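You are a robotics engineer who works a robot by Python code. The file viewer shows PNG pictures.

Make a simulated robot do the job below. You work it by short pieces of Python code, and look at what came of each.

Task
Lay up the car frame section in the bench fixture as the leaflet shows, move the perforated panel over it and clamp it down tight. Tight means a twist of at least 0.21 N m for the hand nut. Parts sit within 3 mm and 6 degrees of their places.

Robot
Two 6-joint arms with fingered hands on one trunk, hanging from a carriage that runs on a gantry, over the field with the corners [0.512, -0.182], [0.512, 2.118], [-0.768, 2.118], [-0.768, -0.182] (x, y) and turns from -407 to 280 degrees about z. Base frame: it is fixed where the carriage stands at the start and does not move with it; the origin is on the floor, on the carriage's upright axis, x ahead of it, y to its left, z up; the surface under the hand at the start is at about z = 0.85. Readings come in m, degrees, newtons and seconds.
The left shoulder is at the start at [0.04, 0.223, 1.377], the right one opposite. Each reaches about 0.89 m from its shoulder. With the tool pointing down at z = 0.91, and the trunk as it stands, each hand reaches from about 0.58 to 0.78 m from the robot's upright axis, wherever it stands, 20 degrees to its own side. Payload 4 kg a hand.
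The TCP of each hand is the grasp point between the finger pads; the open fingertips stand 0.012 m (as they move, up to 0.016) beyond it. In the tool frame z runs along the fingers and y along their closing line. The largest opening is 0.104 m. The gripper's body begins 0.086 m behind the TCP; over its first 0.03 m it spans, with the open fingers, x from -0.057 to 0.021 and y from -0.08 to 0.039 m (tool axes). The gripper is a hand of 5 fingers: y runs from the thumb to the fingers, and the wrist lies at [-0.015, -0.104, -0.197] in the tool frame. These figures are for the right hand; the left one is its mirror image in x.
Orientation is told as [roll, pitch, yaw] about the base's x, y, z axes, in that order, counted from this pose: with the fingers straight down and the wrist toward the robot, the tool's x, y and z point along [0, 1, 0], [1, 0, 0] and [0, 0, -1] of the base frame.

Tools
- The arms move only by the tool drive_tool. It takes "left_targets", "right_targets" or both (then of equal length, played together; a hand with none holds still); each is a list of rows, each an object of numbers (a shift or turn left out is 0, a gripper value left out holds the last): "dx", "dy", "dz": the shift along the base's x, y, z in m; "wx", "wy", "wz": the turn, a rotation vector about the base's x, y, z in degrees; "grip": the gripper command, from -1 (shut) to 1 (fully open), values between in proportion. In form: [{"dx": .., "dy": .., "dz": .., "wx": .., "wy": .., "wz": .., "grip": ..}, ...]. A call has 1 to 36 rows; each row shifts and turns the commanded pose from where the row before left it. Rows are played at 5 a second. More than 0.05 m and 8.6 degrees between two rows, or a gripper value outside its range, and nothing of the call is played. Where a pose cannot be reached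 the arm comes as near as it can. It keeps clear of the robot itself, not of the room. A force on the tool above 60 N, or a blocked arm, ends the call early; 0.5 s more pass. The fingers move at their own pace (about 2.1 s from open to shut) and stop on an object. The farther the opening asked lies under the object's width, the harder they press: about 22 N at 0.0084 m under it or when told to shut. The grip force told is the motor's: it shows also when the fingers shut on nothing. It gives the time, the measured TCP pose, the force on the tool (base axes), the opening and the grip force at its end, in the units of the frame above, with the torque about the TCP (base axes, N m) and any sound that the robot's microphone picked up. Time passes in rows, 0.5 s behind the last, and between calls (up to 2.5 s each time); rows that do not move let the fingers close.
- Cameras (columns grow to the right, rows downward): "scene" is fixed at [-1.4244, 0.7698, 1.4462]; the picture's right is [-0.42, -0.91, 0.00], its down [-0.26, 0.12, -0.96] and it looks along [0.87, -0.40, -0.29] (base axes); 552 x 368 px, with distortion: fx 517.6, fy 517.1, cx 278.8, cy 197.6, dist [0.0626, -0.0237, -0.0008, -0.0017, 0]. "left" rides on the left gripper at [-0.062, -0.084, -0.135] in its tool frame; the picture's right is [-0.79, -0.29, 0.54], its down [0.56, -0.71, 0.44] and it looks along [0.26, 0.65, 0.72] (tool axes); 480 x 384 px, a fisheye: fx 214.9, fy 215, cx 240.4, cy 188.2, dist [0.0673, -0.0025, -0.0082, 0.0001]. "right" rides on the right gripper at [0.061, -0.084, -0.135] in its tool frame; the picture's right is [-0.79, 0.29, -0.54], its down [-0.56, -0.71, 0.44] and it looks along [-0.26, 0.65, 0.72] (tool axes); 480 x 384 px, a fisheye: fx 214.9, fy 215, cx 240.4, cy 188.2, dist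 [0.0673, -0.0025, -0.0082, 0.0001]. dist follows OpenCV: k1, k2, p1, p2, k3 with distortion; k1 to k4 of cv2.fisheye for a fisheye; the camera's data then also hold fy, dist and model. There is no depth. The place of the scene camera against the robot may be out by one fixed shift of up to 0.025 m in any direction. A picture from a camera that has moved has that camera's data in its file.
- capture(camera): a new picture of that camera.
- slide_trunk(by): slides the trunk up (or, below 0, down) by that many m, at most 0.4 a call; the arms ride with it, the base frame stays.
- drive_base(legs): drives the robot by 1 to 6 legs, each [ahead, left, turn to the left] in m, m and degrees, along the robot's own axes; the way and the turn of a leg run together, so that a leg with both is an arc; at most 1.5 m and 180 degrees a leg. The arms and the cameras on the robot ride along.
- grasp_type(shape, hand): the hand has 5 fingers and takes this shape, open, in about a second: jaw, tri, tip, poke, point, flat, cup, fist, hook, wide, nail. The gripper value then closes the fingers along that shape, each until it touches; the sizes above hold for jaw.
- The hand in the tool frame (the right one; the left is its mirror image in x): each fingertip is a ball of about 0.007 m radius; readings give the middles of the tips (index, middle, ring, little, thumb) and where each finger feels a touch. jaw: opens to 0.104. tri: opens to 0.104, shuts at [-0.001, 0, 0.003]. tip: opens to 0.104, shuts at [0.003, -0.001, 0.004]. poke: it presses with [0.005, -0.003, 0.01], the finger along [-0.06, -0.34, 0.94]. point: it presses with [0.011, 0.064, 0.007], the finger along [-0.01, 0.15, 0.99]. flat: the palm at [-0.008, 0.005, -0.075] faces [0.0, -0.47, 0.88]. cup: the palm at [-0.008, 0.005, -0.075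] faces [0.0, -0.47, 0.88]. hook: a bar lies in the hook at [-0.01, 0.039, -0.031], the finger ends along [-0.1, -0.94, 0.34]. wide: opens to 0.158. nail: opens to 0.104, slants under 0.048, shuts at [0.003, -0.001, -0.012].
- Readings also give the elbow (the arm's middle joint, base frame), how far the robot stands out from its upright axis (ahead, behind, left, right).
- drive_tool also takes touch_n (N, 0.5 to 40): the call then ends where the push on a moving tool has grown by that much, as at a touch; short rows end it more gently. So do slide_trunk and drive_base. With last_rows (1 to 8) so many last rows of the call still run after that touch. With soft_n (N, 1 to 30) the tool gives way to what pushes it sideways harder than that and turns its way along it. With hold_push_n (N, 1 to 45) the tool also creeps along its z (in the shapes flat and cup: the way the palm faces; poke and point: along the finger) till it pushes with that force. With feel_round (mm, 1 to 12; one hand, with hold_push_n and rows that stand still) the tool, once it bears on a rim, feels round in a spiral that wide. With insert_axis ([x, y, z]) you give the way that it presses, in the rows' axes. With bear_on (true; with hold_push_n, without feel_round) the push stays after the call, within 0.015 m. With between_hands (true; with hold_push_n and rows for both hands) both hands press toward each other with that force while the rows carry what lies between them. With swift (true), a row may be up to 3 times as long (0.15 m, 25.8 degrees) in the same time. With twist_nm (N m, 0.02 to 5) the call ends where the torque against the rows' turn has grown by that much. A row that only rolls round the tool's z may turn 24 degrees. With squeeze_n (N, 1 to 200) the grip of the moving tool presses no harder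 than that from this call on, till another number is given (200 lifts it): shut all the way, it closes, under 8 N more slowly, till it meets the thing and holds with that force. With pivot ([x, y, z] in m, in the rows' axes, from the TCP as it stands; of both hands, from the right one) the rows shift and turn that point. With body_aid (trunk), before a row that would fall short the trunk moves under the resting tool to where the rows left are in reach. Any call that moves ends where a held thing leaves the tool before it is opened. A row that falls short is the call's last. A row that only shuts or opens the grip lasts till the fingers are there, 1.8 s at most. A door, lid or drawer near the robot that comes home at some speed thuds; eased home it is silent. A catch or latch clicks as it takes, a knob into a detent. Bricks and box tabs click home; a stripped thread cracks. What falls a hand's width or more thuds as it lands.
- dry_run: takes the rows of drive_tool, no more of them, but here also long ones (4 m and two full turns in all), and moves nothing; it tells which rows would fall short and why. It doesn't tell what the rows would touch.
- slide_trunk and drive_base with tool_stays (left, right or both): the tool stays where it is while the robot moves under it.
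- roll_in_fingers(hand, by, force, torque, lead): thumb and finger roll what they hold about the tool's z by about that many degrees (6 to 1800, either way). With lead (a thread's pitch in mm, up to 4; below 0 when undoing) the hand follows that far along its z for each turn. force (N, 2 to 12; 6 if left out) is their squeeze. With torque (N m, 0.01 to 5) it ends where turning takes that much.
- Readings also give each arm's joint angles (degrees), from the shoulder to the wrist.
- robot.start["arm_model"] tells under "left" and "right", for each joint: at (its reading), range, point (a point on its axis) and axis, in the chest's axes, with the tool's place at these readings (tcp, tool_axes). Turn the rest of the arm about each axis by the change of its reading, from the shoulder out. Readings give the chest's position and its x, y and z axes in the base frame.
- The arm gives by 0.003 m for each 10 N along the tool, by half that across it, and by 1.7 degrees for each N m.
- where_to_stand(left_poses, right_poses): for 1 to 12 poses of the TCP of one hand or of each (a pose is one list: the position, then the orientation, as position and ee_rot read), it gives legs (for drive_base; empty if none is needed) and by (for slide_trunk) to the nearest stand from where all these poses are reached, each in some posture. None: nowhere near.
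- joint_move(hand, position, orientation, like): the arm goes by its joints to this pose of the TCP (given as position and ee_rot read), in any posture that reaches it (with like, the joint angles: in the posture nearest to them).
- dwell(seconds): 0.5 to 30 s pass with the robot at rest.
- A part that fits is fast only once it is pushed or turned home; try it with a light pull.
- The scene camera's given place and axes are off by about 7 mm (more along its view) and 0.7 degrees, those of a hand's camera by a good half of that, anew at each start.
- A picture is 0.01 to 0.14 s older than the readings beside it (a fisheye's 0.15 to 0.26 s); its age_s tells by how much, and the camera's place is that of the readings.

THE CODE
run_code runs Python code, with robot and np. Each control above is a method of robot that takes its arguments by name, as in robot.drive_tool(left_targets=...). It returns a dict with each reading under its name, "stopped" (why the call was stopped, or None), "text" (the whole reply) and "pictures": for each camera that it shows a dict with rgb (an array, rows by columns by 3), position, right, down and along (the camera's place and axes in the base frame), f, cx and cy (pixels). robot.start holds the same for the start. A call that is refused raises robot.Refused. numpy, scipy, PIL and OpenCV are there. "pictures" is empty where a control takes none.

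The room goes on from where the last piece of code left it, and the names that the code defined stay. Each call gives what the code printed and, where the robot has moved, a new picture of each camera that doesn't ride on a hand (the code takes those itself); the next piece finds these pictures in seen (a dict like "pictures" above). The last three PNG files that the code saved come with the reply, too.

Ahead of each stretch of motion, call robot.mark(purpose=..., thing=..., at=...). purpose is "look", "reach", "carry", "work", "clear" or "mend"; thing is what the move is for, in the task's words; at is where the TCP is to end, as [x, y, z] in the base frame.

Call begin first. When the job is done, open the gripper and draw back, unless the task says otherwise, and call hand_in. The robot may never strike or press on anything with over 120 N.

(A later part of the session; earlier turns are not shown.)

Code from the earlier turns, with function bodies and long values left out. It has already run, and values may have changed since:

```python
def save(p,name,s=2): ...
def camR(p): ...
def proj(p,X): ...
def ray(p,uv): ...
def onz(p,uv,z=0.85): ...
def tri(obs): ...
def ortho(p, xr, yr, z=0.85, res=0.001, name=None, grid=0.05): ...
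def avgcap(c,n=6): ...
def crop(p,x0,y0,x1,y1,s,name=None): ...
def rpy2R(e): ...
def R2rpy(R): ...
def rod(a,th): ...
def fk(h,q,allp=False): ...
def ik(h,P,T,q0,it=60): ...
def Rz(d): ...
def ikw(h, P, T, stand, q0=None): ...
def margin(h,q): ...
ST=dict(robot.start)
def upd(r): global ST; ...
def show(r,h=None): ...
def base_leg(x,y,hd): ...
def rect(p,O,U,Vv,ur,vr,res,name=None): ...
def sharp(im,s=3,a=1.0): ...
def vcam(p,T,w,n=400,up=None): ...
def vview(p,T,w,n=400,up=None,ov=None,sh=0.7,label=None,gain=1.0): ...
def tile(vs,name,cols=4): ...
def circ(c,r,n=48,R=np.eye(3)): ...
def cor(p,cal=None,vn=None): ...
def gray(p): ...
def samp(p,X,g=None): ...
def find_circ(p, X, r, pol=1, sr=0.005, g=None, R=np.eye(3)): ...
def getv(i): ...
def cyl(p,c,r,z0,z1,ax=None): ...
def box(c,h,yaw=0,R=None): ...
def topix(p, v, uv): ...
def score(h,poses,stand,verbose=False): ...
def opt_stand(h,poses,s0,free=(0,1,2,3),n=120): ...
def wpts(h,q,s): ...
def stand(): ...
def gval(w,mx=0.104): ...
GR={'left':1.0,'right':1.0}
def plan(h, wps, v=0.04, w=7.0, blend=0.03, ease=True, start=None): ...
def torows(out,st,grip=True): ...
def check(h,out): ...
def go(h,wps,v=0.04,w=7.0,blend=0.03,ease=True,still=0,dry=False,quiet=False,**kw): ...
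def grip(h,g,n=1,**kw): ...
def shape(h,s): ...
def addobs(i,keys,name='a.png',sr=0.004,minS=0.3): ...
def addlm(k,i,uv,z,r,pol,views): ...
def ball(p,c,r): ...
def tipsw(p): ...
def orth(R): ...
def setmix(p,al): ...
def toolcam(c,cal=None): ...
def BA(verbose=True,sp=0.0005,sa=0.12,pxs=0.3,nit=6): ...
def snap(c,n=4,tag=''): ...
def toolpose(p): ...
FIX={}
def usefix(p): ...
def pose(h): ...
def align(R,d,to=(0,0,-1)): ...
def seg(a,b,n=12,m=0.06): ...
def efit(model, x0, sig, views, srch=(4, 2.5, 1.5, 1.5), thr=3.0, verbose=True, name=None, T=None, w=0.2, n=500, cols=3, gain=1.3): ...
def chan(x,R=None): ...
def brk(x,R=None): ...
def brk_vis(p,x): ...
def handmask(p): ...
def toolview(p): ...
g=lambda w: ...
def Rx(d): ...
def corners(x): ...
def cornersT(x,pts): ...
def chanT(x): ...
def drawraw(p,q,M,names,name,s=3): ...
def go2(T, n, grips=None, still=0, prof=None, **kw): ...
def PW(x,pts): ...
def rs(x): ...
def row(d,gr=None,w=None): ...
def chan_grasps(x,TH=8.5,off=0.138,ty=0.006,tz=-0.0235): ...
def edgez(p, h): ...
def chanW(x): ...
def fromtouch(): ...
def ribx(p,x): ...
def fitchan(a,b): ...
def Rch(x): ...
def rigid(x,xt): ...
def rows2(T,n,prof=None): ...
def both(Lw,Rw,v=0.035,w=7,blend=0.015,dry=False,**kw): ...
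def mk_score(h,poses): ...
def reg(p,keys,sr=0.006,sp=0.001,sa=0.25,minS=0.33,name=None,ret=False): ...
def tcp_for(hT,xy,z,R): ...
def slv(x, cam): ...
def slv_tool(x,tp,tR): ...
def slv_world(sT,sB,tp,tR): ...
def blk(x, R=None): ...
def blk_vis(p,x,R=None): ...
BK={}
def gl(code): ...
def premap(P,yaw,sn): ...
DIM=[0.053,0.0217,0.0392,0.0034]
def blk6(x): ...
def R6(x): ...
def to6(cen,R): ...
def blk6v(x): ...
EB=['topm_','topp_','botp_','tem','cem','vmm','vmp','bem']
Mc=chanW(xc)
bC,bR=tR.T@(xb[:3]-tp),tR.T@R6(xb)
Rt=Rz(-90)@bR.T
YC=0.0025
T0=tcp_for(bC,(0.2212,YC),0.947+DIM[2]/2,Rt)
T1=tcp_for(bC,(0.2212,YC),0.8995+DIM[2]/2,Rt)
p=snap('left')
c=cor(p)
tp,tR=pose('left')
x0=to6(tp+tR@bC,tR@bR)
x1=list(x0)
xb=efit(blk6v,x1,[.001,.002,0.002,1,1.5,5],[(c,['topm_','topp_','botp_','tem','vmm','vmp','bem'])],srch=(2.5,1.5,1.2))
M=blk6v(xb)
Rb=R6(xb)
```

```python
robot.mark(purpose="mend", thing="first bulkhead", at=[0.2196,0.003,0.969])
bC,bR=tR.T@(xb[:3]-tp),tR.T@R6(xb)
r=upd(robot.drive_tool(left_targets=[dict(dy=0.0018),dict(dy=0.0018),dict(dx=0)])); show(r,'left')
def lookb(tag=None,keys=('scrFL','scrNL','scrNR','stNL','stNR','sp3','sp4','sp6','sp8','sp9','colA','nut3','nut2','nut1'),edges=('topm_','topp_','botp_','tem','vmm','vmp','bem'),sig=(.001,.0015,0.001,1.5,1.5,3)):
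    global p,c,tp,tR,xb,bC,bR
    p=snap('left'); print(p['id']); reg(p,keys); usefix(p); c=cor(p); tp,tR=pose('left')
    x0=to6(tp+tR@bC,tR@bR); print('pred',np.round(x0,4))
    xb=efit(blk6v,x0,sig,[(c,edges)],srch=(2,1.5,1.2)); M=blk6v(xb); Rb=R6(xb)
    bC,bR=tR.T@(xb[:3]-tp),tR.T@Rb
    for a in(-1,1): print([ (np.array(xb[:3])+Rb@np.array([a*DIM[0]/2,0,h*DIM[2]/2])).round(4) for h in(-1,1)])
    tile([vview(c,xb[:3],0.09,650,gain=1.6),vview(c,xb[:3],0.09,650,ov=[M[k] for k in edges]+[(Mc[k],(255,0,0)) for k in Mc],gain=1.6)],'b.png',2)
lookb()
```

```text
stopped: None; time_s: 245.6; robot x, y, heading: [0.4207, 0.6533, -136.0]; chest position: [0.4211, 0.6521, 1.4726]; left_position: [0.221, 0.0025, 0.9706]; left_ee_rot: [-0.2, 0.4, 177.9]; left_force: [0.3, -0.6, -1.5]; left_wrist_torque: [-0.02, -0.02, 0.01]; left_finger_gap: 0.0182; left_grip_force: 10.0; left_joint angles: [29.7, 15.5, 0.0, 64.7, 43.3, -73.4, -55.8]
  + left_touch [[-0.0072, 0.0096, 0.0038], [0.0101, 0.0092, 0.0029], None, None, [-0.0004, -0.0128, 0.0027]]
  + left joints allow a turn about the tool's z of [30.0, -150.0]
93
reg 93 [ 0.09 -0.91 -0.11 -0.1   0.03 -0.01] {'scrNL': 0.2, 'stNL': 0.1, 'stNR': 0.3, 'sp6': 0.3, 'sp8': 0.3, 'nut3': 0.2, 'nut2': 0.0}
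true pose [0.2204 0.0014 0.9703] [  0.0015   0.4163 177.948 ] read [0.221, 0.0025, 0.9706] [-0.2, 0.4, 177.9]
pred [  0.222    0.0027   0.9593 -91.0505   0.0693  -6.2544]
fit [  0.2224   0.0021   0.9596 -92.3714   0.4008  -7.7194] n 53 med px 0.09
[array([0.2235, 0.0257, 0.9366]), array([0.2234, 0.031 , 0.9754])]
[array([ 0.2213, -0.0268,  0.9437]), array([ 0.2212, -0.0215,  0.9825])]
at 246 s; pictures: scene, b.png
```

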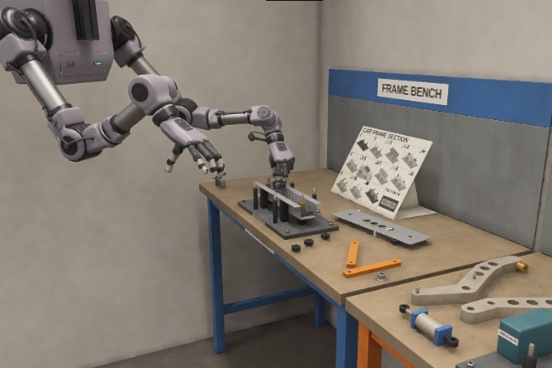

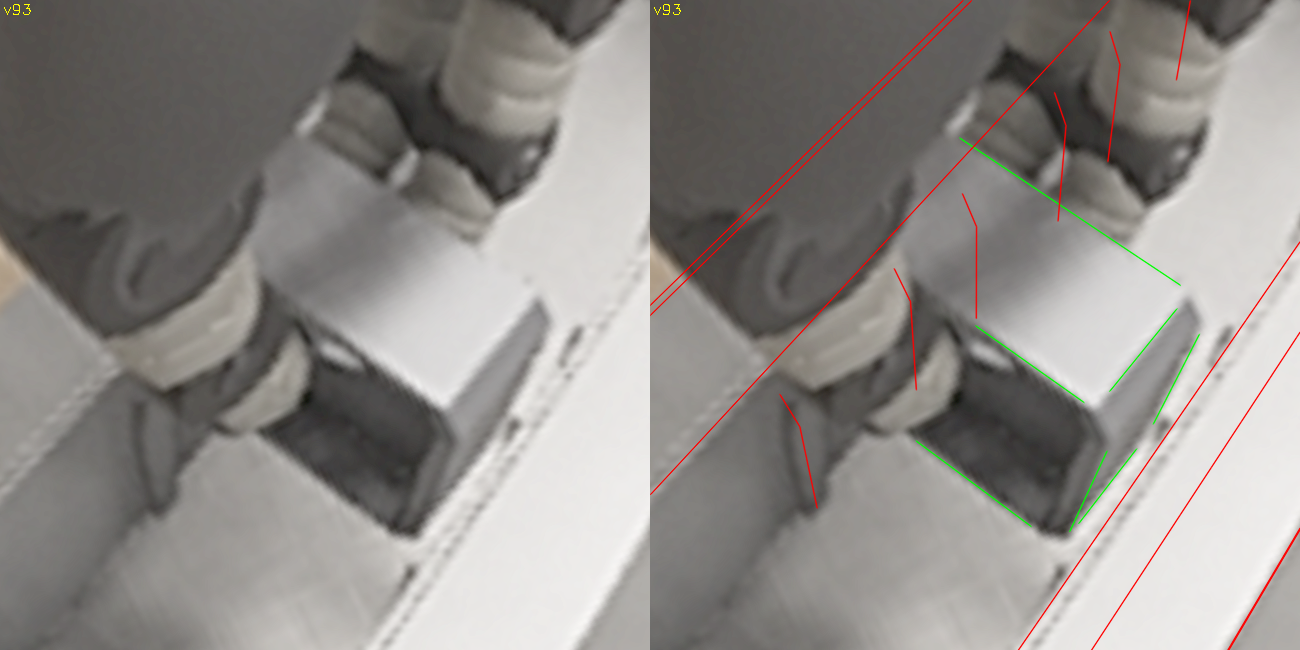

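```python
def tcp_from_part(cen,Rb): 
    Rt=Rb@bR.T; return np.array(cen)-Rt@bC,Rt
def by_corner(xc_,yc_,zc_,pitch,yaw=-90):
    Rb=R6([0,0,0,yaw,0,pitch]); cen=np.array([xc_,yc_,zc_])-Rb@np.array([-DIM[0]/2,0,-DIM[2]/2]); return tcp_from_part(cen,Rb)
A1=by_corner(0.2225,0.0268,0.9390,-7.7,-91.5); A2=by_corner(0.2215,0.0296,0.9402,-5.5,-90.5); print(A1[0],A2[0],R2rpy(A2[1]))
r=go('left',[(*A1,None),(*A2,None)],v=0.002,w=1.5,blend=0.0005,ease=False,still=1)
lookb()
```

```text
[0.22   0.0025 0.9727] [0.2194 0.004  0.973 ] [ -2.2199   0.0294 179.7646]
check: rows 3 margin 39 err 0.0000 maxx 0.55 elbow z 1.20 wrist 73 [ 30.  16.   0.  64.  44. -74. -53.]
stopped: None; time_s: 246.4; robot x, y, heading: [0.4207, 0.6532, -136.0]; chest position: [0.4211, 0.6517, 1.4726]; left_position: [0.2213, 0.0042, 0.9731]; left_ee_rot: [-2.1, 0.2, 179.7]; left_force: [1.3, -1.7, -0.4]; left_wrist_torque: [-0.01, 0.01, -0.01]; left_finger_gap: 0.0178; left_grip_force: 10.3; left_joint angles: [29.9, 15.8, 0.0, 64.7, 44.0, -73.9, -53.3]
  + left_touch [[-0.0077, 0.0092, 0.0033], [0.0104, 0.0092, 0.0031], None, None, [-0.0008, -0.0132, 0.0029]]
  + left joints allow a turn about the tool's z of [30.0, -150.0]
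94
reg 94 [-0.59 -0.12 -0.06 -1.04  0.18 -0.41] {'scrNL': 0.4, 'stNL': 0.1, 'stNR': 0.1, 'sp6': 0.2, 'sp8': 0.2, 'nut3': 0.1, 'nut2': 0.1}
true pose [0.2195 0.0049 0.9736] [ -1.0478   0.0788 179.3005] read [0.2213, 0.0042, 0.9731] [-2.1, 0.2, 179.7]
pred [  0.2214   0.0058   0.9629 -90.9711   0.0552  -6.6718]
fit [  0.2214   0.0052   0.9626 -91.2262   0.7328  -9.6612] n 54 med px 0.12
[array([0.2222, 0.028 , 0.9388]), array([0.2218, 0.0346, 0.9775])]
[array([ 0.221 , -0.0242,  0.9477]), array([ 0.2207, -0.0176,  0.9864])]
at 246 s; pictures: scene, b.png
```

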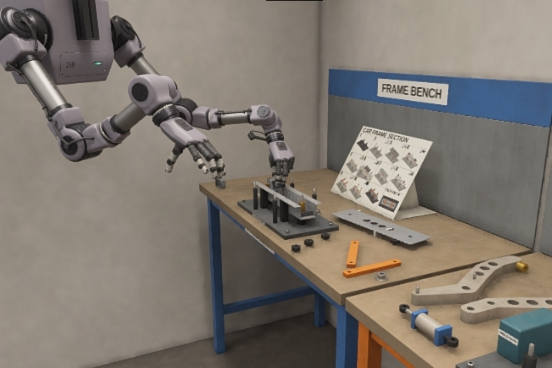

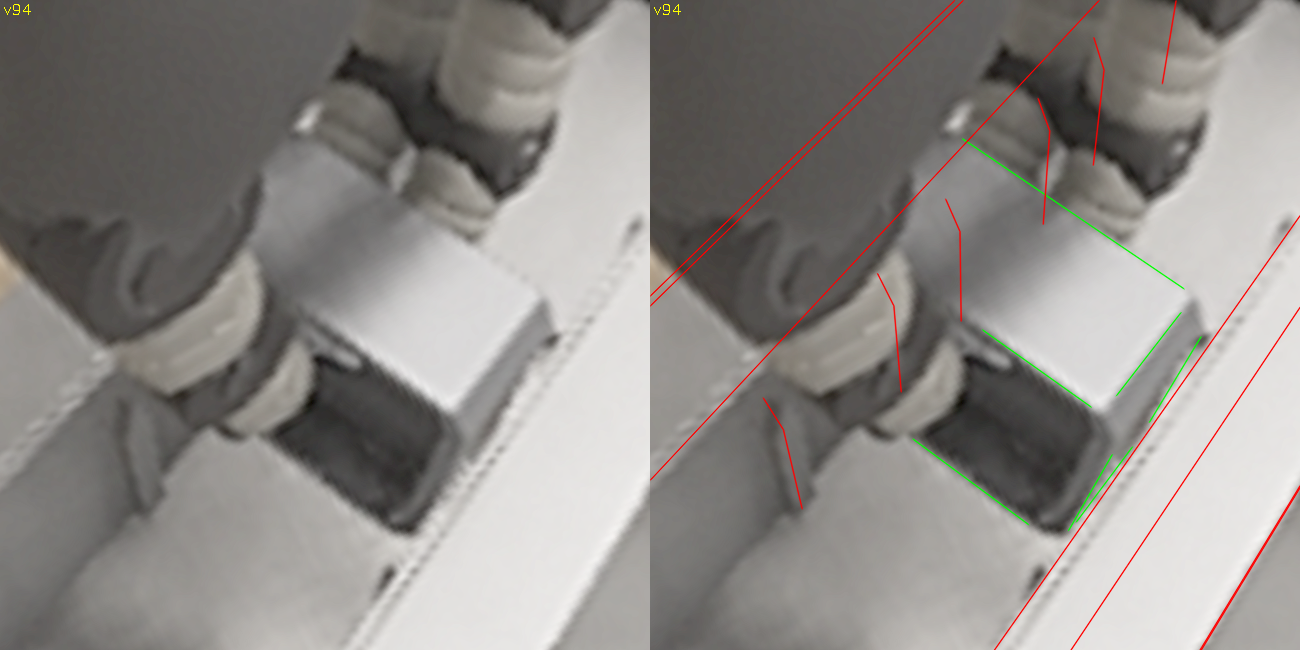

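```python
lookb(); print(p['age_s'])
```

```text
95
reg 95 [-0.59 -0.12 -0.03 -1.05  0.17 -0.4 ] {'scrNL': 0.4, 'stNL': 0.0, 'stNR': 0.1, 'sp6': 0.2, 'sp8': 0.2, 'nut3': 0.1, 'nut2': 0.1}
true pose [0.2195 0.0049 0.9737] [ -1.0458   0.0832 179.3023] read [0.2213, 0.0042, 0.9731] [-2.1, 0.2, 179.7]
pred [  0.2214   0.0052   0.9626 -91.2251   0.7373  -9.6631]
fit [  0.2213   0.0052   0.9624 -91.2259   0.7824  -9.6936] n 54 med px 0.12
[array([0.2221, 0.028 , 0.9387]), array([0.2217, 0.0346, 0.9773])]
[array([ 0.221 , -0.0242,  0.9476]), array([ 0.2206, -0.0176,  0.9862])]
0.193
at 246 s; pictures: b.png
```

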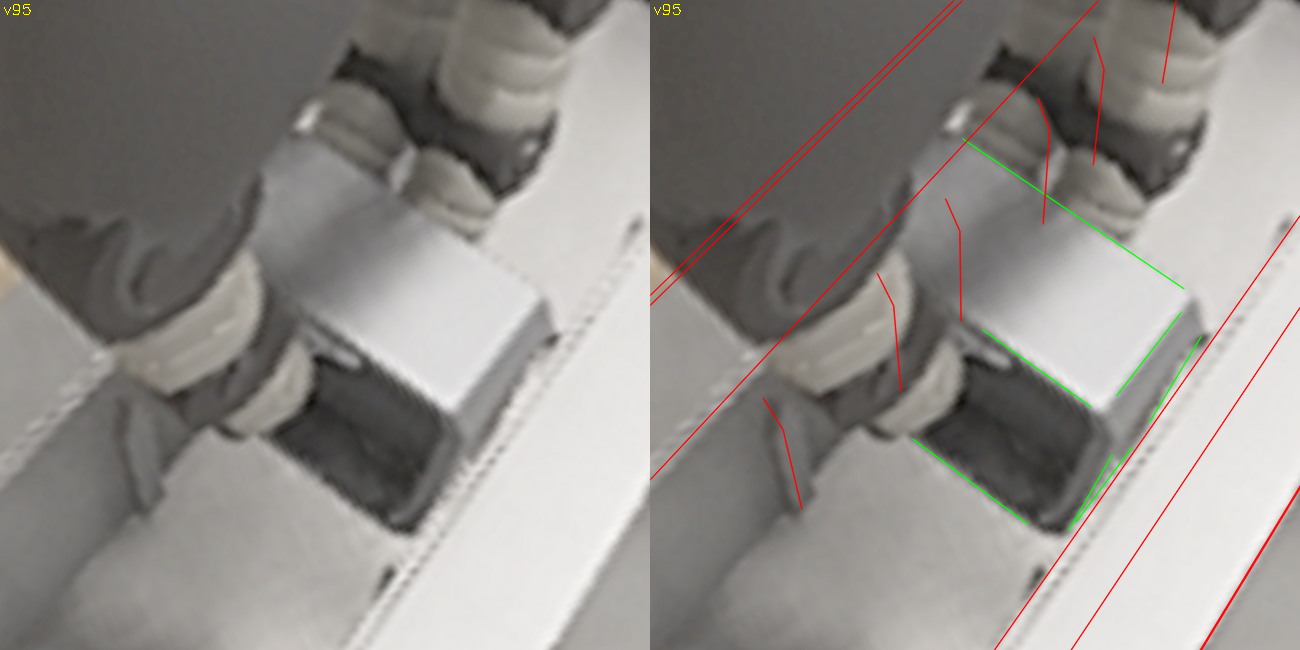

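```python
tp=np.array([0.2198,0.0045,0.9731]); tR=rpy2R([-2.0,0.2,179.7]); FIX['left']=(np.array(ST['left_position']),tp,tR)
Rb=R6([0,0,0,-90.8,0.6,-9.5]); bC,bR=tR.T@(np.array([0.2216,0.0052,0.9622])-tp),tR.T@Rb
W=[(*by_corner(0.2213,0.029,z,pt,yw),None) for z,pt,yw in((0.9385,-6.5,-90.4),(0.938,-3.2,-90),(0.9372,0,-90))]
print([w[0] for w in W],R2rpy(W[-1][1]))
r=go('left',W,v=0.003,w=2,blend=0.0005,ease=False,still=2,touch_n=8)
lookb()
```

```text
[array([0.2194, 0.0036, 0.9718]), array([0.2196, 0.0017, 0.9698]), array([ 0.2196, -0.    ,  0.9674])] [ -11.5046   -0.3202 -179.5399]
check: rows 5 margin 39 err 0.0000 maxx 0.55 elbow z 1.21 wrist 74 [ 39.  17.   0.  48.  51. -76. -57.]
stopped: None; time_s: 248.0; robot x, y, heading: [0.4207, 0.6533, -136.0]; chest position: [0.4211, 0.6519, 1.4726]; left_position: [0.2197, 0.0008, 0.9674]; left_ee_rot: [-11.9, -0.3, -179.7]; left_force: [-0.2, -1.7, -0.6]; left_wrist_torque: [-0.05, 0.0, 0.0]; left_finger_gap: 0.0166; left_grip_force: 10.0; left_joint angles: [38.9, 17.2, 0.0, 47.5, 50.9, -75.9, -56.9]
  + left_mean force [-0.47, -2.04, -1.0]
  + left_touch [[-0.0069, 0.0087, 0.0038], [0.0103, 0.0089, 0.0037], None, None, [0.0003, -0.013, 0.0025]]
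  + right_mean force [-0.04, -0.39, -0.33]
  + left joints allow a turn about the tool's z of [10.0, -140.0]
96
reg 96 [-0.31 -0.67  0.05 -0.06  0.17  0.01] {'scrNL': 0.3, 'scrNR': 0.3, 'stNL': 0.0, 'stNR': 0.1, 'sp6': 0.2, 'sp8': 0.4, 'nut3': 0.2}
true pose [0.2192 0.0006 0.9674] [ -11.7132   -0.4766 -179.6569] read [0.2197, 0.0008, 0.9674] [-11.9, -0.3, -179.7]
pred [  0.2208   0.0032   0.9568 -90.1187  -0.1581   0.2074]
fit [  0.2215   0.0031   0.9572 -89.9963  -1.2137  -0.5194] n 55 med px 0.19
[array([0.2211, 0.0294, 0.9373]), array([0.222 , 0.0298, 0.9765])]
[array([ 0.2211, -0.0236,  0.9378]), array([ 0.222 , -0.0232,  0.977 ])]
at 248 s; pictures: scene, b.png
```

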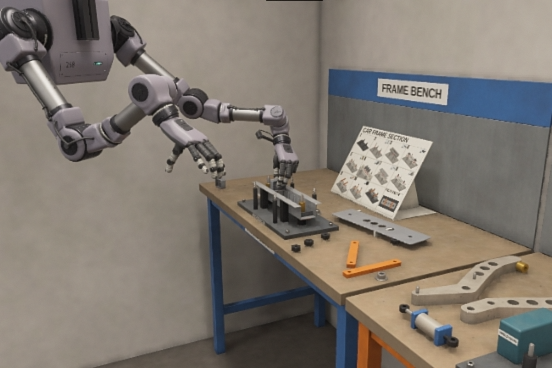

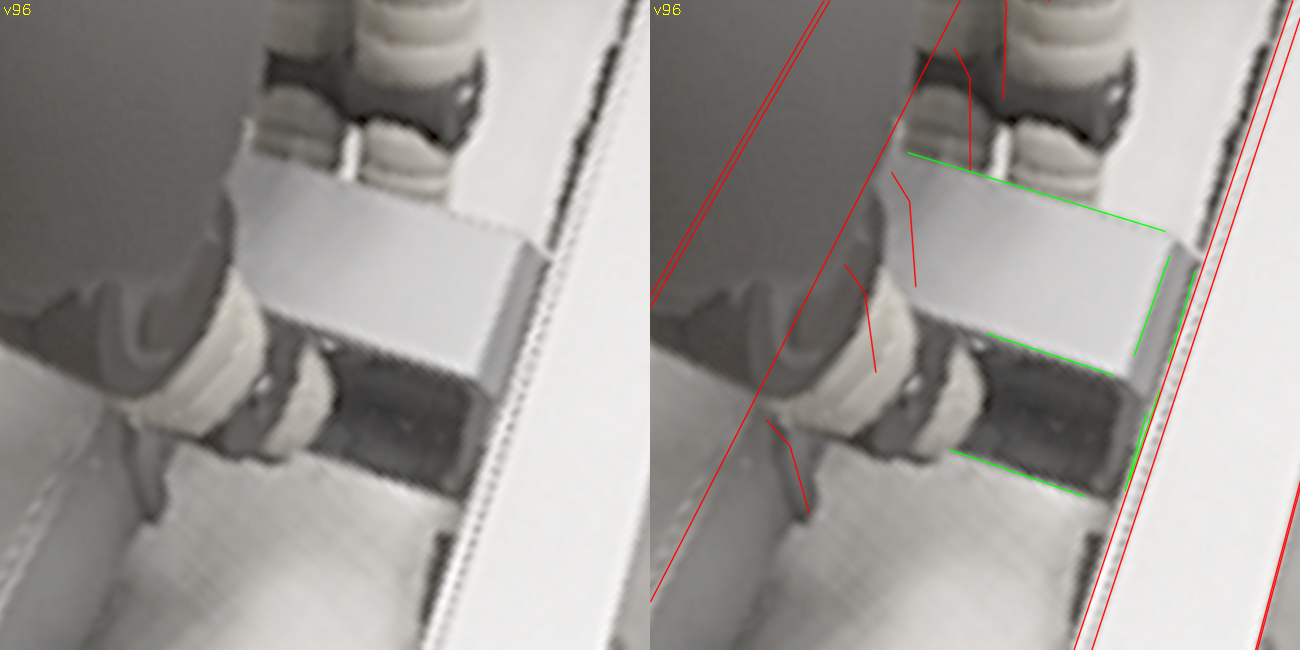

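```python
robot.mark(purpose="carry", thing="first bulkhead", at=[0.2195,0.0,0.93])
W=[(tp+[0,-0.0008,-0.008],tR,None),(tp+[0,-0.001,-0.0385],tR,None)]
r=go('left',W,v=0.005,w=2,blend=0.0005,touch_n=8)
p=snap('left'); print(p['id']); save(p,'a.png')
```

```text
check: rows 9 margin 16 err 0.0004 maxx 0.55 elbow z 1.24 wrist 65 [ 51.  16.   0.  18.  52. -65. -72.]
stopped: None; time_s: 250.2; robot x, y, heading: [0.4207, 0.6533, -136.0]; chest position: [0.421, 0.6519, 1.4727]; left_position: [0.2189, -0.0006, 0.9326]; left_ee_rot: [-11.9, -0.4, -179.7]; left_force: [0.4, 0.5, 1.2]; left_wrist_torque: [-0.01, -0.04, -0.05]; left_finger_gap: 0.0166; left_grip_force: 9.8; left_joint angles: [48.7, 16.0, 0.0, 23.0, 52.1, -67.0, -69.8]
  + left_touch [[-0.0076, 0.009, 0.0022], [0.0091, 0.0078, 0.003], None, None, [-0.0005, -0.0135, 0.003]]
  + left joints allow a turn about the tool's z of [0.0, -130.0]
97
at 250 s; pictures: scene, a.png
```

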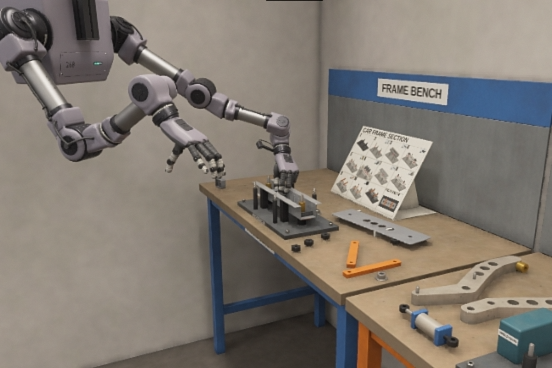

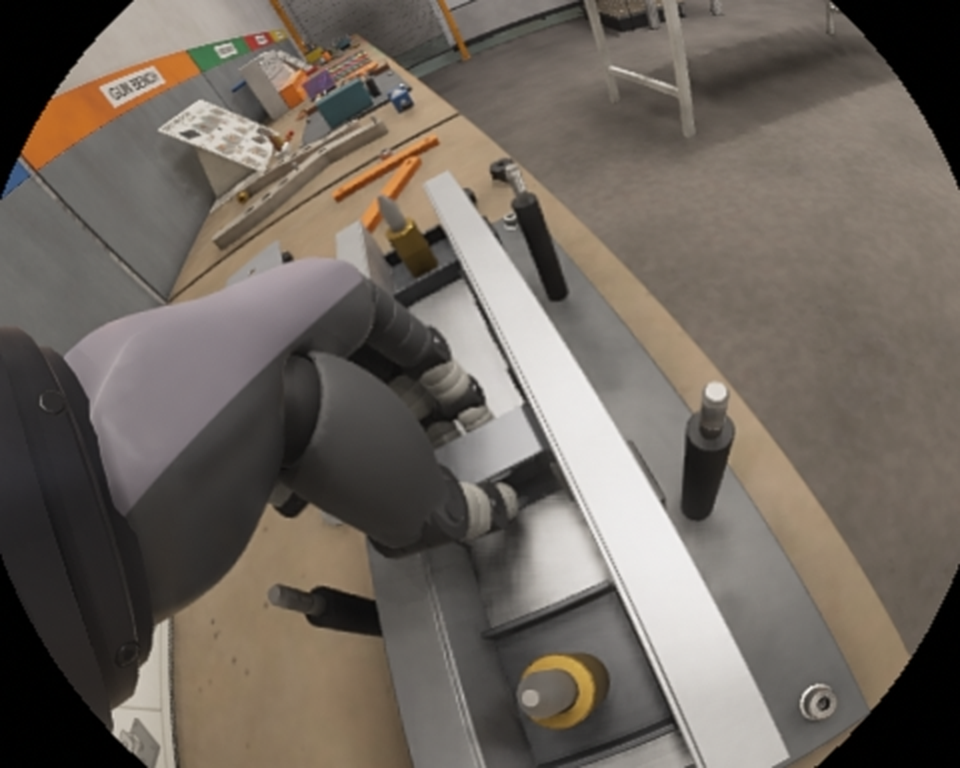

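```python
P2=[(0.655,0.075,0.883,-81),(0.655,0.075,0.93,-81)]; Q2=[(0.17,0.003,0.932,-180),(0.17,0.003,1.0,-180)]
s2=opt_stand('left',P2+Q2,(0.31,0.62,-125,1.46))
s2a=opt_stand('left',P2,(0.31,0.66,-115,1.4727),free=(0,1,2))
s2b=opt_stand('left',Q2,(0.36,0.63,-138,1.4727),free=(0,1,2))
P3=[(0.6566,-0.2058,0.883,-137),(0.6566,-0.2058,0.93,-137)]
s3a=opt_stand('left',P3,(0.36,0.42,-105,1.44))
```

```text
stand [   0.26     0.645 -121.       1.48 ]
(0.655, 0.075, 0.883, -81) 16.5 [-28.  44.   0.  78.   8. -27.  63.] elbow [0.68 0.45 1.25]
(0.655, 0.075, 0.93, -81) 11.8 [-37.  53.   0.  87.   6. -29.  76.] elbow [0.72 0.44 1.3 ]
(0.17, 0.003, 0.932, -180) -482.4 [ 170.   22.    0.    2.  -24.  103. -145.] elbow [0.53 0.41 1.8 ]
(0.17, 0.003, 1.0, -180) 31.2 [ 32.   9.   0.  68.  40. -82. -62.] elbow [0.37 0.29 1.21]
stand [   0.3497    0.6494 -104.4343    1.4727]
(0.655, 0.075, 0.883, -81) 35.9 [  2.  17.   0.  78.   1. -46.  28.] elbow [0.64 0.49 1.14]
(0.655, 0.075, 0.93, -81) 35.9 [  0.  19.   0.  88.   3. -54.  28.] elbow [0.66 0.5  1.15]
stand [   0.4223    0.6434 -144.7898    1.4727]
(0.17, 0.003, 0.932, -180) 42.7 [ 25.  20.   0.  63.  46. -64. -51.] elbow [0.45 0.25 1.19]
(0.17, 0.003, 1.0, -180) 42.5 [ 23.  22.   0.  77.  45. -72. -42.] elbow [0.47 0.24 1.19]
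stand [   0.3593    0.4199 -105.0178    1.4396]
(0.6566, -0.2058, 0.883, -137) 10.6 [ 18.  28.   0.  64.  56. -60. -53.] elbow [0.69 0.16 1.16]
(0.6566, -0.2058, 0.93, -137) 10.6 [ 16.  32.   0.  75.  56. -65. -45.] elbow [0.71 0.17 1.17]
at 250 s; pictures: none, as the robot has not moved
```

```python
robot.mark(purpose="clear", thing="first bulkhead", at=[0.222,0.003,1.02])
r=upd(robot.drive_tool(left_targets=[dict(grip=gval(0.034))])); GR['left']=gval(0.034); show(r,'left')
FIX['left']=(np.array(ST['left_position']),np.array([0.2195,-0.0002,0.9295]),rpy2R([-11.8,-0.4,-179.7]))
r=go('left',[((0.2195,0.0,0.975),[-9,0,-180],None),((0.232,0.02,1.025),-163,gval(0.044))],v=0.04,blend=0.012)
robot.mark(purpose="reach", thing="second bulkhead", at=[0.655,0.075,0.883])
r=upd(robot.drive_base(legs=[base_leg(*s2a[:3])])); show(r)
r=go('left',[((0.64,0.068,0.975),-86,None),((0.654,0.074,0.925),-81,None)],v=0.04,w=8,still=2)
p=snap('left'); print(p['id']); save(p,'a.png')
reg(p,['scrNL','scrFL','sp5','sp1','sp2','sp3','sp4','sp7']); usefix(p); c=cor(p)
BK[2]=efit(blk,BK[2],[.002,.002,0,1,0,0,0,0],[(c,['topm','tem','vmm','vmp','bem'])],srch=(2.5,1.5))
M=blk(BK[2]); tile([vview(c,np.array(BK[2][:3])+[0,0,0.02],0.08,600,ov=list(M.values()),gain=1.6)],'b.png',1)
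```

```text
stopped: None; time_s: 251.8; robot x, y, heading: [0.4207, 0.6533, -136.0]; chest position: [0.4211, 0.652, 1.4726]; left_position: [0.22, 0.0005, 0.9301]; left_ee_rot: [-11.7, -0.4, -179.7]; left_force: [0.3, -0.4, -0.8]; left_wrist_torque: [-0.01, 0.01, -0.01]; left_finger_gap: 0.0335; left_grip_force: 0.0; left_joint angles: [49.4, 15.9, 0.0, 21.4, 52.2, -66.4, -70.6]
  + left_mean force [-0.08, 0.19, 0.73]
  + right_mean force [-0.12, 0.05, -0.18]
  + left joints allow a turn about the tool's z of [0.0, -130.0]
check: rows 5 margin 38 err 0.0000 maxx 0.55 elbow z 1.17 wrist 73 [ 20.  15.   0.  88.  32. -75. -27.]
stopped: None; time_s: 253.3; robot x, y, heading: [0.4206, 0.6533, -136.0]; chest position: [0.4211, 0.6519, 1.4726]; left_position: [0.2311, 0.0194, 1.0245]; left_ee_rot: [0.1, -0.4, -162.9]; left_force: [-0.2, 0.4, -0.2]; left_wrist_torque: [-0.05, 0.0, 0.03]; left_finger_gap: 0.0442; left_grip_force: 0.0; left_joint angles: [19.8, 15.1, 0.0, 88.1, 31.7, -74.6, -27.1]
  + left joints allow a turn about the tool's z of [80.0, -160.0]
stopped: None; time_s: 255.4; robot x, y, heading: [0.3519, 0.645, -104.3]; chest position: [0.3504, 0.6481, 1.4732]; left_position: [0.5197, 0.01, 1.0248]; left_ee_rot: [0.1, -0.3, -131.4]; left_force: [0.0, -0.9, 1.0]; left_wrist_torque: [0.0, 0.04, 0.03]; left_finger_gap: 0.0441; left_grip_force: 0.1; left_joint angles: [19.8, 15.1, 0.0, 88.1, 31.8, -74.6, -27.1]; right_position: [-0.0637, 0.1295, 1.1395]; right_ee_rot: [-0.2, 0.3, -104.4]; right_force: [-0.6, -1.1, -0.1]; right_wrist_torque: [-0.01, 0.02, 0.02]; right_finger_gap: 0.1286; right_grip_force: 0.0; right_joint angles: [28.4, 0.3, 0.0, 96.3, 0.2, -88.0, 0.0]
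check: rows 8 margin 39 err 0.0000 maxx 0.66 elbow z 1.15 wrist 54 [  0.  19.   0.  87.   2. -54.  28.]
stopped: None; time_s: 257.4; robot x, y, heading: [0.3519, 0.6449, -104.3]; chest position: [0.3505, 0.6481, 1.4732]; left_position: [0.6541, 0.0735, 0.9228]; left_ee_rot: [0.0, -0.1, -80.9]; left_force: [0.0, -0.4, -0.2]; left_wrist_torque: [-0.02, -0.02, -0.01]; left_finger_gap: 0.0441; left_grip_force: 0.0; left_joint angles: [0.3, 18.6, 0.0, 86.5, 2.0, -53.1, 28.2]
  + left_mean force [0.47, -0.09, -0.1]
  + right_mean force [0.16, -0.14, 0.19]
  + left joints allow a turn about the tool's z of [120.0, -130.0]
98
reg 98 [-0.15  0.26  0.12 -0.09  0.08 -0.04] {'scrFL': 0.1, 'sp5': 0.2, 'sp1': 0.0, 'sp2': 0.1, 'sp3': 0.1, 'sp4': 0.0}
true pose [0.6536 0.0741 0.9232] [ -0.0164  -0.1482 -80.9447] read [0.6541, 0.0735, 0.9228] [0.0, -0.1, -80.9]
fit [0.6552 0.0745 0.8503 9.2365 0.053  0.0217 0.0392 0.0034] n 38 med px 0.13
at 257 s; pictures: scene, a.png, b.png
```

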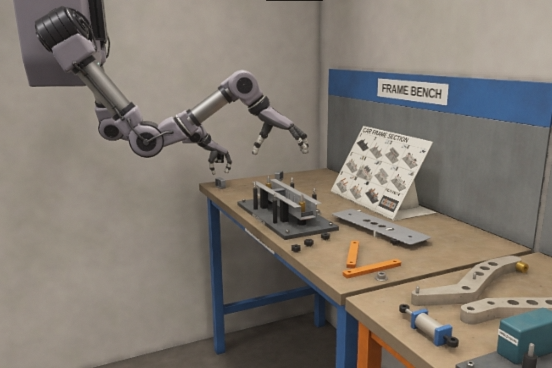

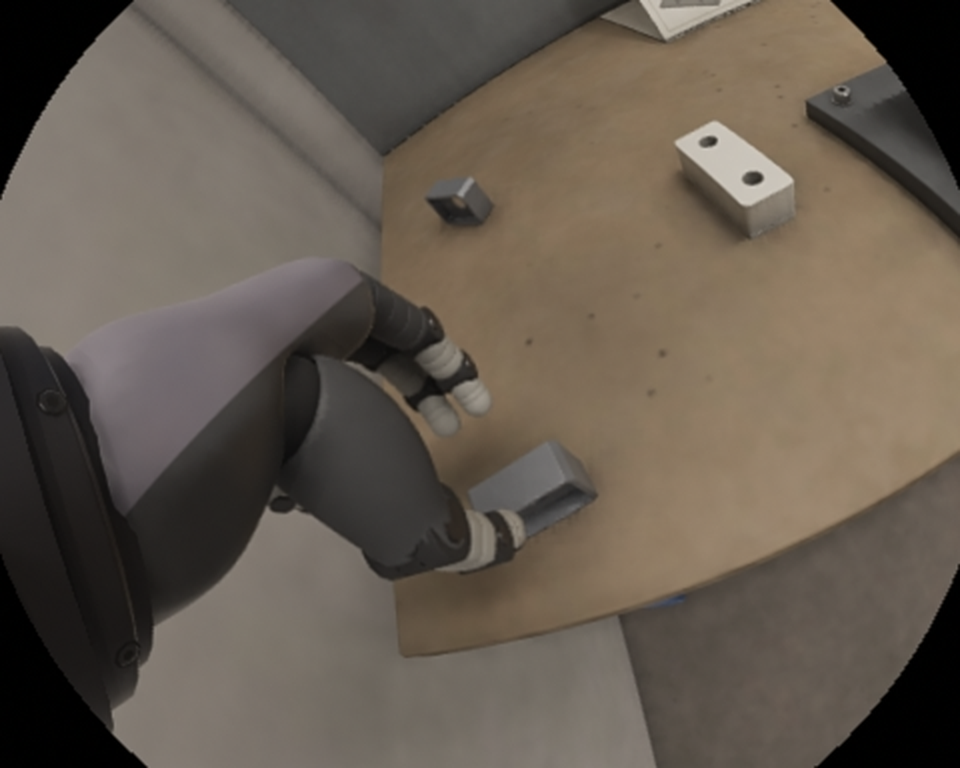

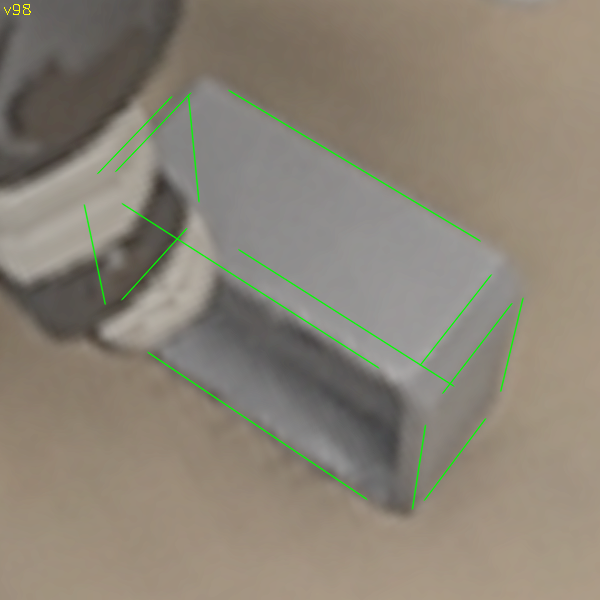

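```python
Rg=rpy2R([0,0,-82]); T=tcp_for([0.0005,-0.001,0],BK[2][:2],0.883,Rg); print(T)
r=go('left',[(T,Rg,None)],v=0.025)
r=grip('left',-1,n=4,squeeze_n=12)
p=snap('left'); print(p['id']); reg(p,['scrFL','sp5','sp1','sp2','sp3','sp4','sp7']); usefix(p); c=cor(p); tp,tR=pose('left')
xb=efit(blk6v,[*BK[2][:2],0.8699,9.2,0,0],[.002,.002,0,2,0,0],[(c,EB)],srch=(2,1.5),name='b.png',w=0.08,n=600)
bC,bR=tR.T@(xb[:3]-tp),tR.T@R6(xb); print(bC,bR)
```

```text
[0.6548 0.0734 0.883 ]
check: rows 3 margin 40 err 0.0000 maxx 0.66 elbow z 1.15 wrist 46 [  2.  17.   0.  78.   2. -46.  26.]
stopped: None; time_s: 258.5; robot x, y, heading: [0.3519, 0.6449, -104.3]; chest position: [0.3505, 0.6482, 1.4732]; left_position: [0.6571, 0.0731, 0.884]; left_ee_rot: [0.1, 0.1, -82.1]; left_force: [-1.1, -0.4, -0.7]; left_wrist_torque: [-0.02, 0.0, 0.01]; left_finger_gap: 0.0441; left_grip_force: 0.1; left_joint angles: [2.0, 17.2, 0.0, 77.7, 1.9, -45.9, 26.1]
  + left joints allow a turn about the tool's z of [90.0, -110.0]
stopped: None; time_s: 260.8; robot x, y, heading: [0.3519, 0.645, -104.3]; chest position: [0.3504, 0.6482, 1.4732]; left_position: [0.6572, 0.0733, 0.8841]; left_ee_rot: [0.2, 0.1, -82.1]; left_force: [-0.8, 0.2, 0.9]; left_wrist_torque: [0.03, -0.04, -0.04]; left_finger_gap: 0.0169; left_grip_force: 12.5; left_joint angles: [1.9, 17.2, 0.0, 77.8, 1.8, -45.9, 26.1]
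  + left_mean force [0.03, 0.02, 0.27]
  + left_touch [[-0.0071, 0.0088, 0.0041], [0.0098, 0.0082, 0.0044], None, None, [0.0001, -0.0132, 0.0031]]
  + right_mean force [0.06, 0.18, -0.1]
  + left joints allow a turn about the tool's z of [90.0, -110.0]
tips [[-0.0073, 0.0143, 0.0039], [0.0099, 0.0129, 0.0041], [0.0258, -0.0067, -0.0613], [0.0425, -0.0092, -0.0662], [-0.0001, -0.0181, 0.0036]]
99
reg 99 [-0.18 -0.2  -0.03 -0.13  0.04  0.04] {'sp5': 0.1, 'sp1': 0.1, 'sp2': 0.1, 'sp3': 0.3, 'sp4': 0.1}
true pose [0.6561 0.0731 0.8847] [  0.1717  -0.0118 -81.9879] read [0.6572, 0.0733, 0.8841] [0.2, 0.1, -82.1]
fit [0.6553 0.0743 0.8699 9.5445 0.     0.    ] n 59 med px 0.17
[-0.0007 -0.0013  0.0148] [[ 0.9996 -0.0267  0.003 ]
 [-0.0267 -0.9996  0.0002]
 [ 0.003  -0.0003 -1.    ]]
at 261 s; pictures: scene, b.png
```

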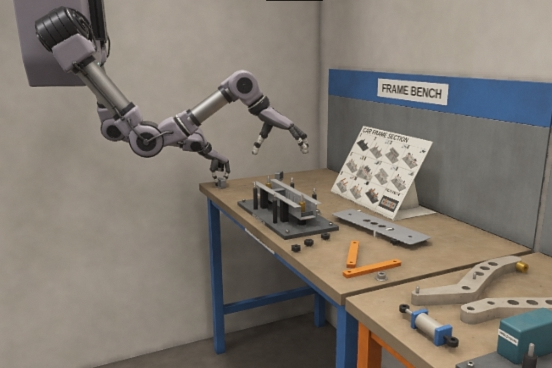

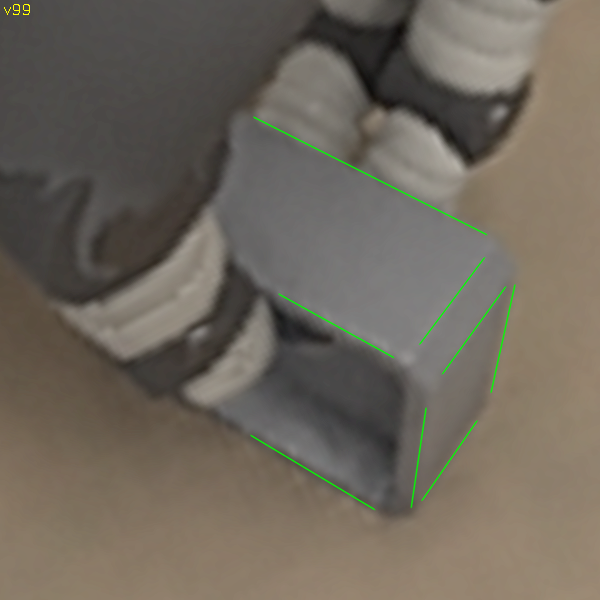

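```python
YC=0.0022
T,Rt=tcp_from_part((0.1712,YC,0.9485+DIM[2]/2),Rz(-90)); print(T,R2rpy(Rt))
robot.mark(purpose="carry", thing="second bulkhead", at=[float(T[0]),float(T[1]),0.934])
sn=np.array([0.41,0.635,-143]); yt=R2rpy(Rt)[2]; yt=yt-360 if yt>0 else yt
Pm,ym=premap([T[0]+0.004,T[1],1.035],yt,sn); print(Pm,ym)
r=go('left',[((tp[0],tp[1],0.94),None,None),(Pm,ym,None)],v=0.04,w=8,blend=0.03)
r=upd(robot.drive_base(legs=[base_leg(*sn)])); show(r,'left')
r=go('left',[(T+[0,0,0.035],Rt,None),(T,Rt,None)],v=0.015,w=6,blend=0.004,still=2)
lookb(edges=EB,sig=(.0015,.0015,0.0005,1.5,1,1))
```

```text
[0.1699 0.0016 0.9829] [  0.1717  -0.0118 178.4677]
[0.5619 0.0062 1.035 ] -142.8506897338462
check: rows 10 margin 37 err 0.0000 maxx 0.67 elbow z 1.15 wrist 50 [ 23.  23.   0.  84.  46. -78. -40.]
stopped: None; time_s: 263.3; robot x, y, heading: [0.3519, 0.645, -104.3]; chest position: [0.3505, 0.6482, 1.4732]; left_position: [0.5625, 0.0085, 1.0358]; left_ee_rot: [0.0, 0.1, -143.2]; left_force: [0.4, -0.6, -1.8]; left_wrist_torque: [0.0, 0.02, 0.03]; left_finger_gap: 0.0165; left_grip_force: 11.8; left_joint angles: [22.5, 23.2, 0.0, 84.3, 46.2, -78.7, -39.9]
  + left_touch [[-0.0068, 0.0094, 0.0042], [0.0101, 0.0076, 0.0038], None, None, [0.0, -0.0126, 0.0037]]
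  + left joints allow a turn about the tool's z of [60.0, -180.0]
stopped: None; time_s: 265.8; robot x, y, heading: [0.4076, 0.6356, -143.8]; chest position: [0.4085, 0.6385, 1.4732]; left_position: [0.1664, 0.0081, 1.0359]; left_ee_rot: [0.0, 0.1, 177.7]; left_force: [0.6, 0.3, -1.6]; left_wrist_torque: [0.01, -0.01, -0.02]; left_finger_gap: 0.0166; left_grip_force: 12.1; left_joint angles: [22.4, 23.2, 0.0, 84.3, 46.1, -78.6, -39.7]
  + left_touch [[-0.0068, 0.0083, 0.0035], [0.0109, 0.0074, 0.0042], None, None, [-0.0004, -0.013, 0.0036]]
check: rows 5 margin 37 err 0.0000 maxx 0.51 elbow z 1.19 wrist 72 [ 22.  22.   0.  75.  46. -72. -46.]
stopped: None; time_s: 267.2; robot x, y, heading: [0.4077, 0.6355, -143.8]; chest position: [0.4086, 0.6385, 1.4732]; left_position: [0.171, 0.0018, 0.9823]; left_ee_rot: [0.3, -0.1, 178.4]; left_force: [0.2, 0.3, -1.5]; left_wrist_torque: [0.0, -0.01, 0.02]; left_finger_gap: 0.0166; left_grip_force: 11.8; left_joint angles: [22.1, 21.7, 0.0, 75.5, 45.8, -71.4, -45.6]
  + left_mean force [0.4, -0.25, -1.21]
  + left_touch [[-0.0074, 0.0088, 0.0035], [0.0098, 0.0076, 0.0042], None, None, [-0.0002, -0.013, 0.0029]]
  + right_mean force [0.36, 0.78, -0.06]
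  + left joints allow a turn about the tool's z of [50.0, -160.0]
100
reg 100 [-0.62  0.34  0.87 -0.18 -0.08  0.11] {'stNL': 0.2, 'stNR': 2.2, 'sp6': 0.1, 'sp8': 0.1, 'sp9': 0.1, 'colA': 0.3, 'nut3': 0.2, 'nut2': 0.1, 'nut1': 0.2}
true pose [0.1697 0.0023 0.9833] [  0.5451   0.038  178.5572] read [0.171, 0.0018, 0.9823] [0.3, -0.1, 178.4]
pred [  0.171    0.0029   0.9685 -89.9106   0.0398  -0.3746]
fit [  0.1714   0.0025   0.9685 -88.6403   0.0984  -0.7201] n 61 med px 0.11
[array([0.1708, 0.0287, 0.9486]), array([0.1707, 0.0292, 0.9878])]
[array([ 0.1721, -0.0242,  0.9492]), array([ 0.172 , -0.0237,  0.9884])]
at 267 s; pictures: scene, b.png
```

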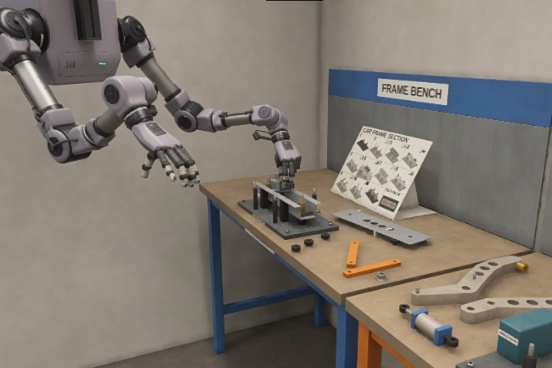

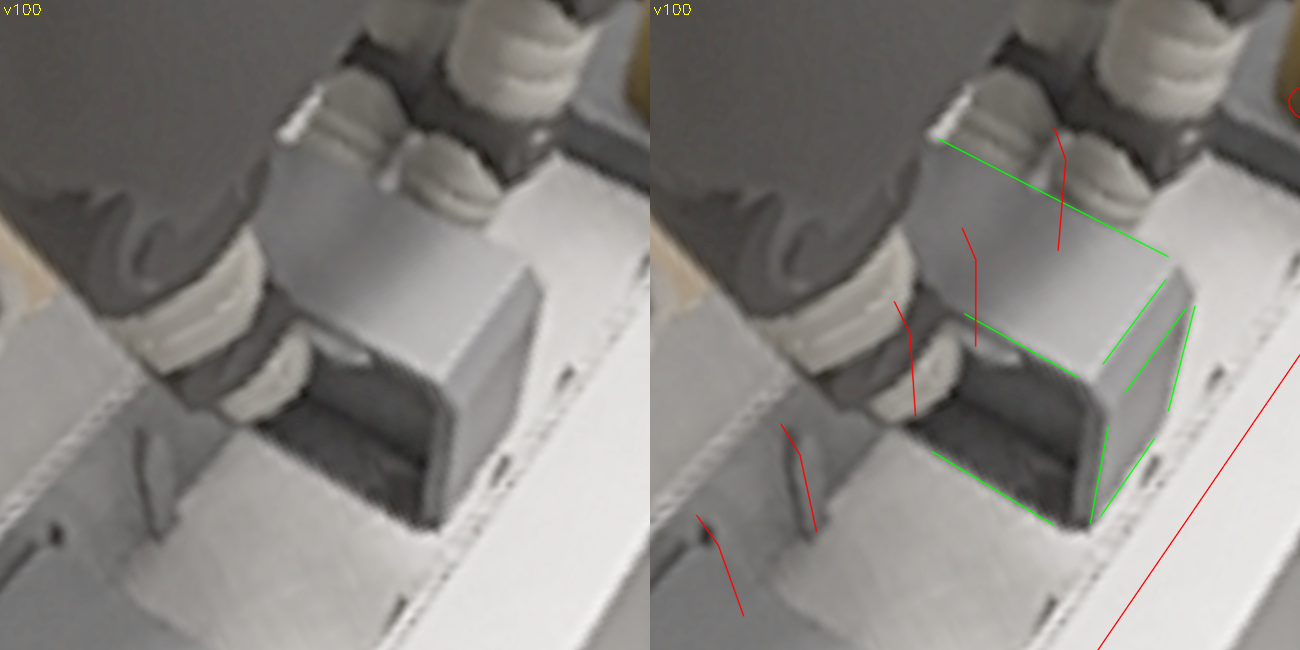

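```python
Rt=Rz(-1.0)@tR
W=[(tp+[0,-0.0003,-0.004],Rt,None),(tp+[0,-0.0003,-0.0495],Rt,None)]
r=go('left',W,v=0.005,w=2,blend=0.0005,touch_n=7)
p=snap('left'); print(p['id']); save(p,'a.png')
```

```text
check: rows 12 margin 43 err 0.0000 maxx 0.51 elbow z 1.19 wrist 65 [ 24.  20.   0.  65.  46. -65. -54.]
stopped: None; time_s: 269.9; robot x, y, heading: [0.4077, 0.6355, -143.8]; chest position: [0.4086, 0.6384, 1.4733]; left_position: [0.1695, 0.0009, 0.9359]; left_ee_rot: [0.4, -0.1, 177.7]; left_force: [0.2, 0.9, 2.4]; left_wrist_torque: [-0.02, -0.01, -0.01]; left_finger_gap: 0.0171; left_grip_force: 12.4; left_joint angles: [24.2, 19.7, 0.0, 64.5, 46.6, -65.4, -53.4]
  + left_touch [[-0.007, 0.0085, 0.0042], [0.0106, 0.0079, 0.0035], None, None, [0.0, -0.0136, 0.0019]]
  + left joints allow a turn about the tool's z of [30.0, -150.0]
101
at 270 s; pictures: scene, a.png
```

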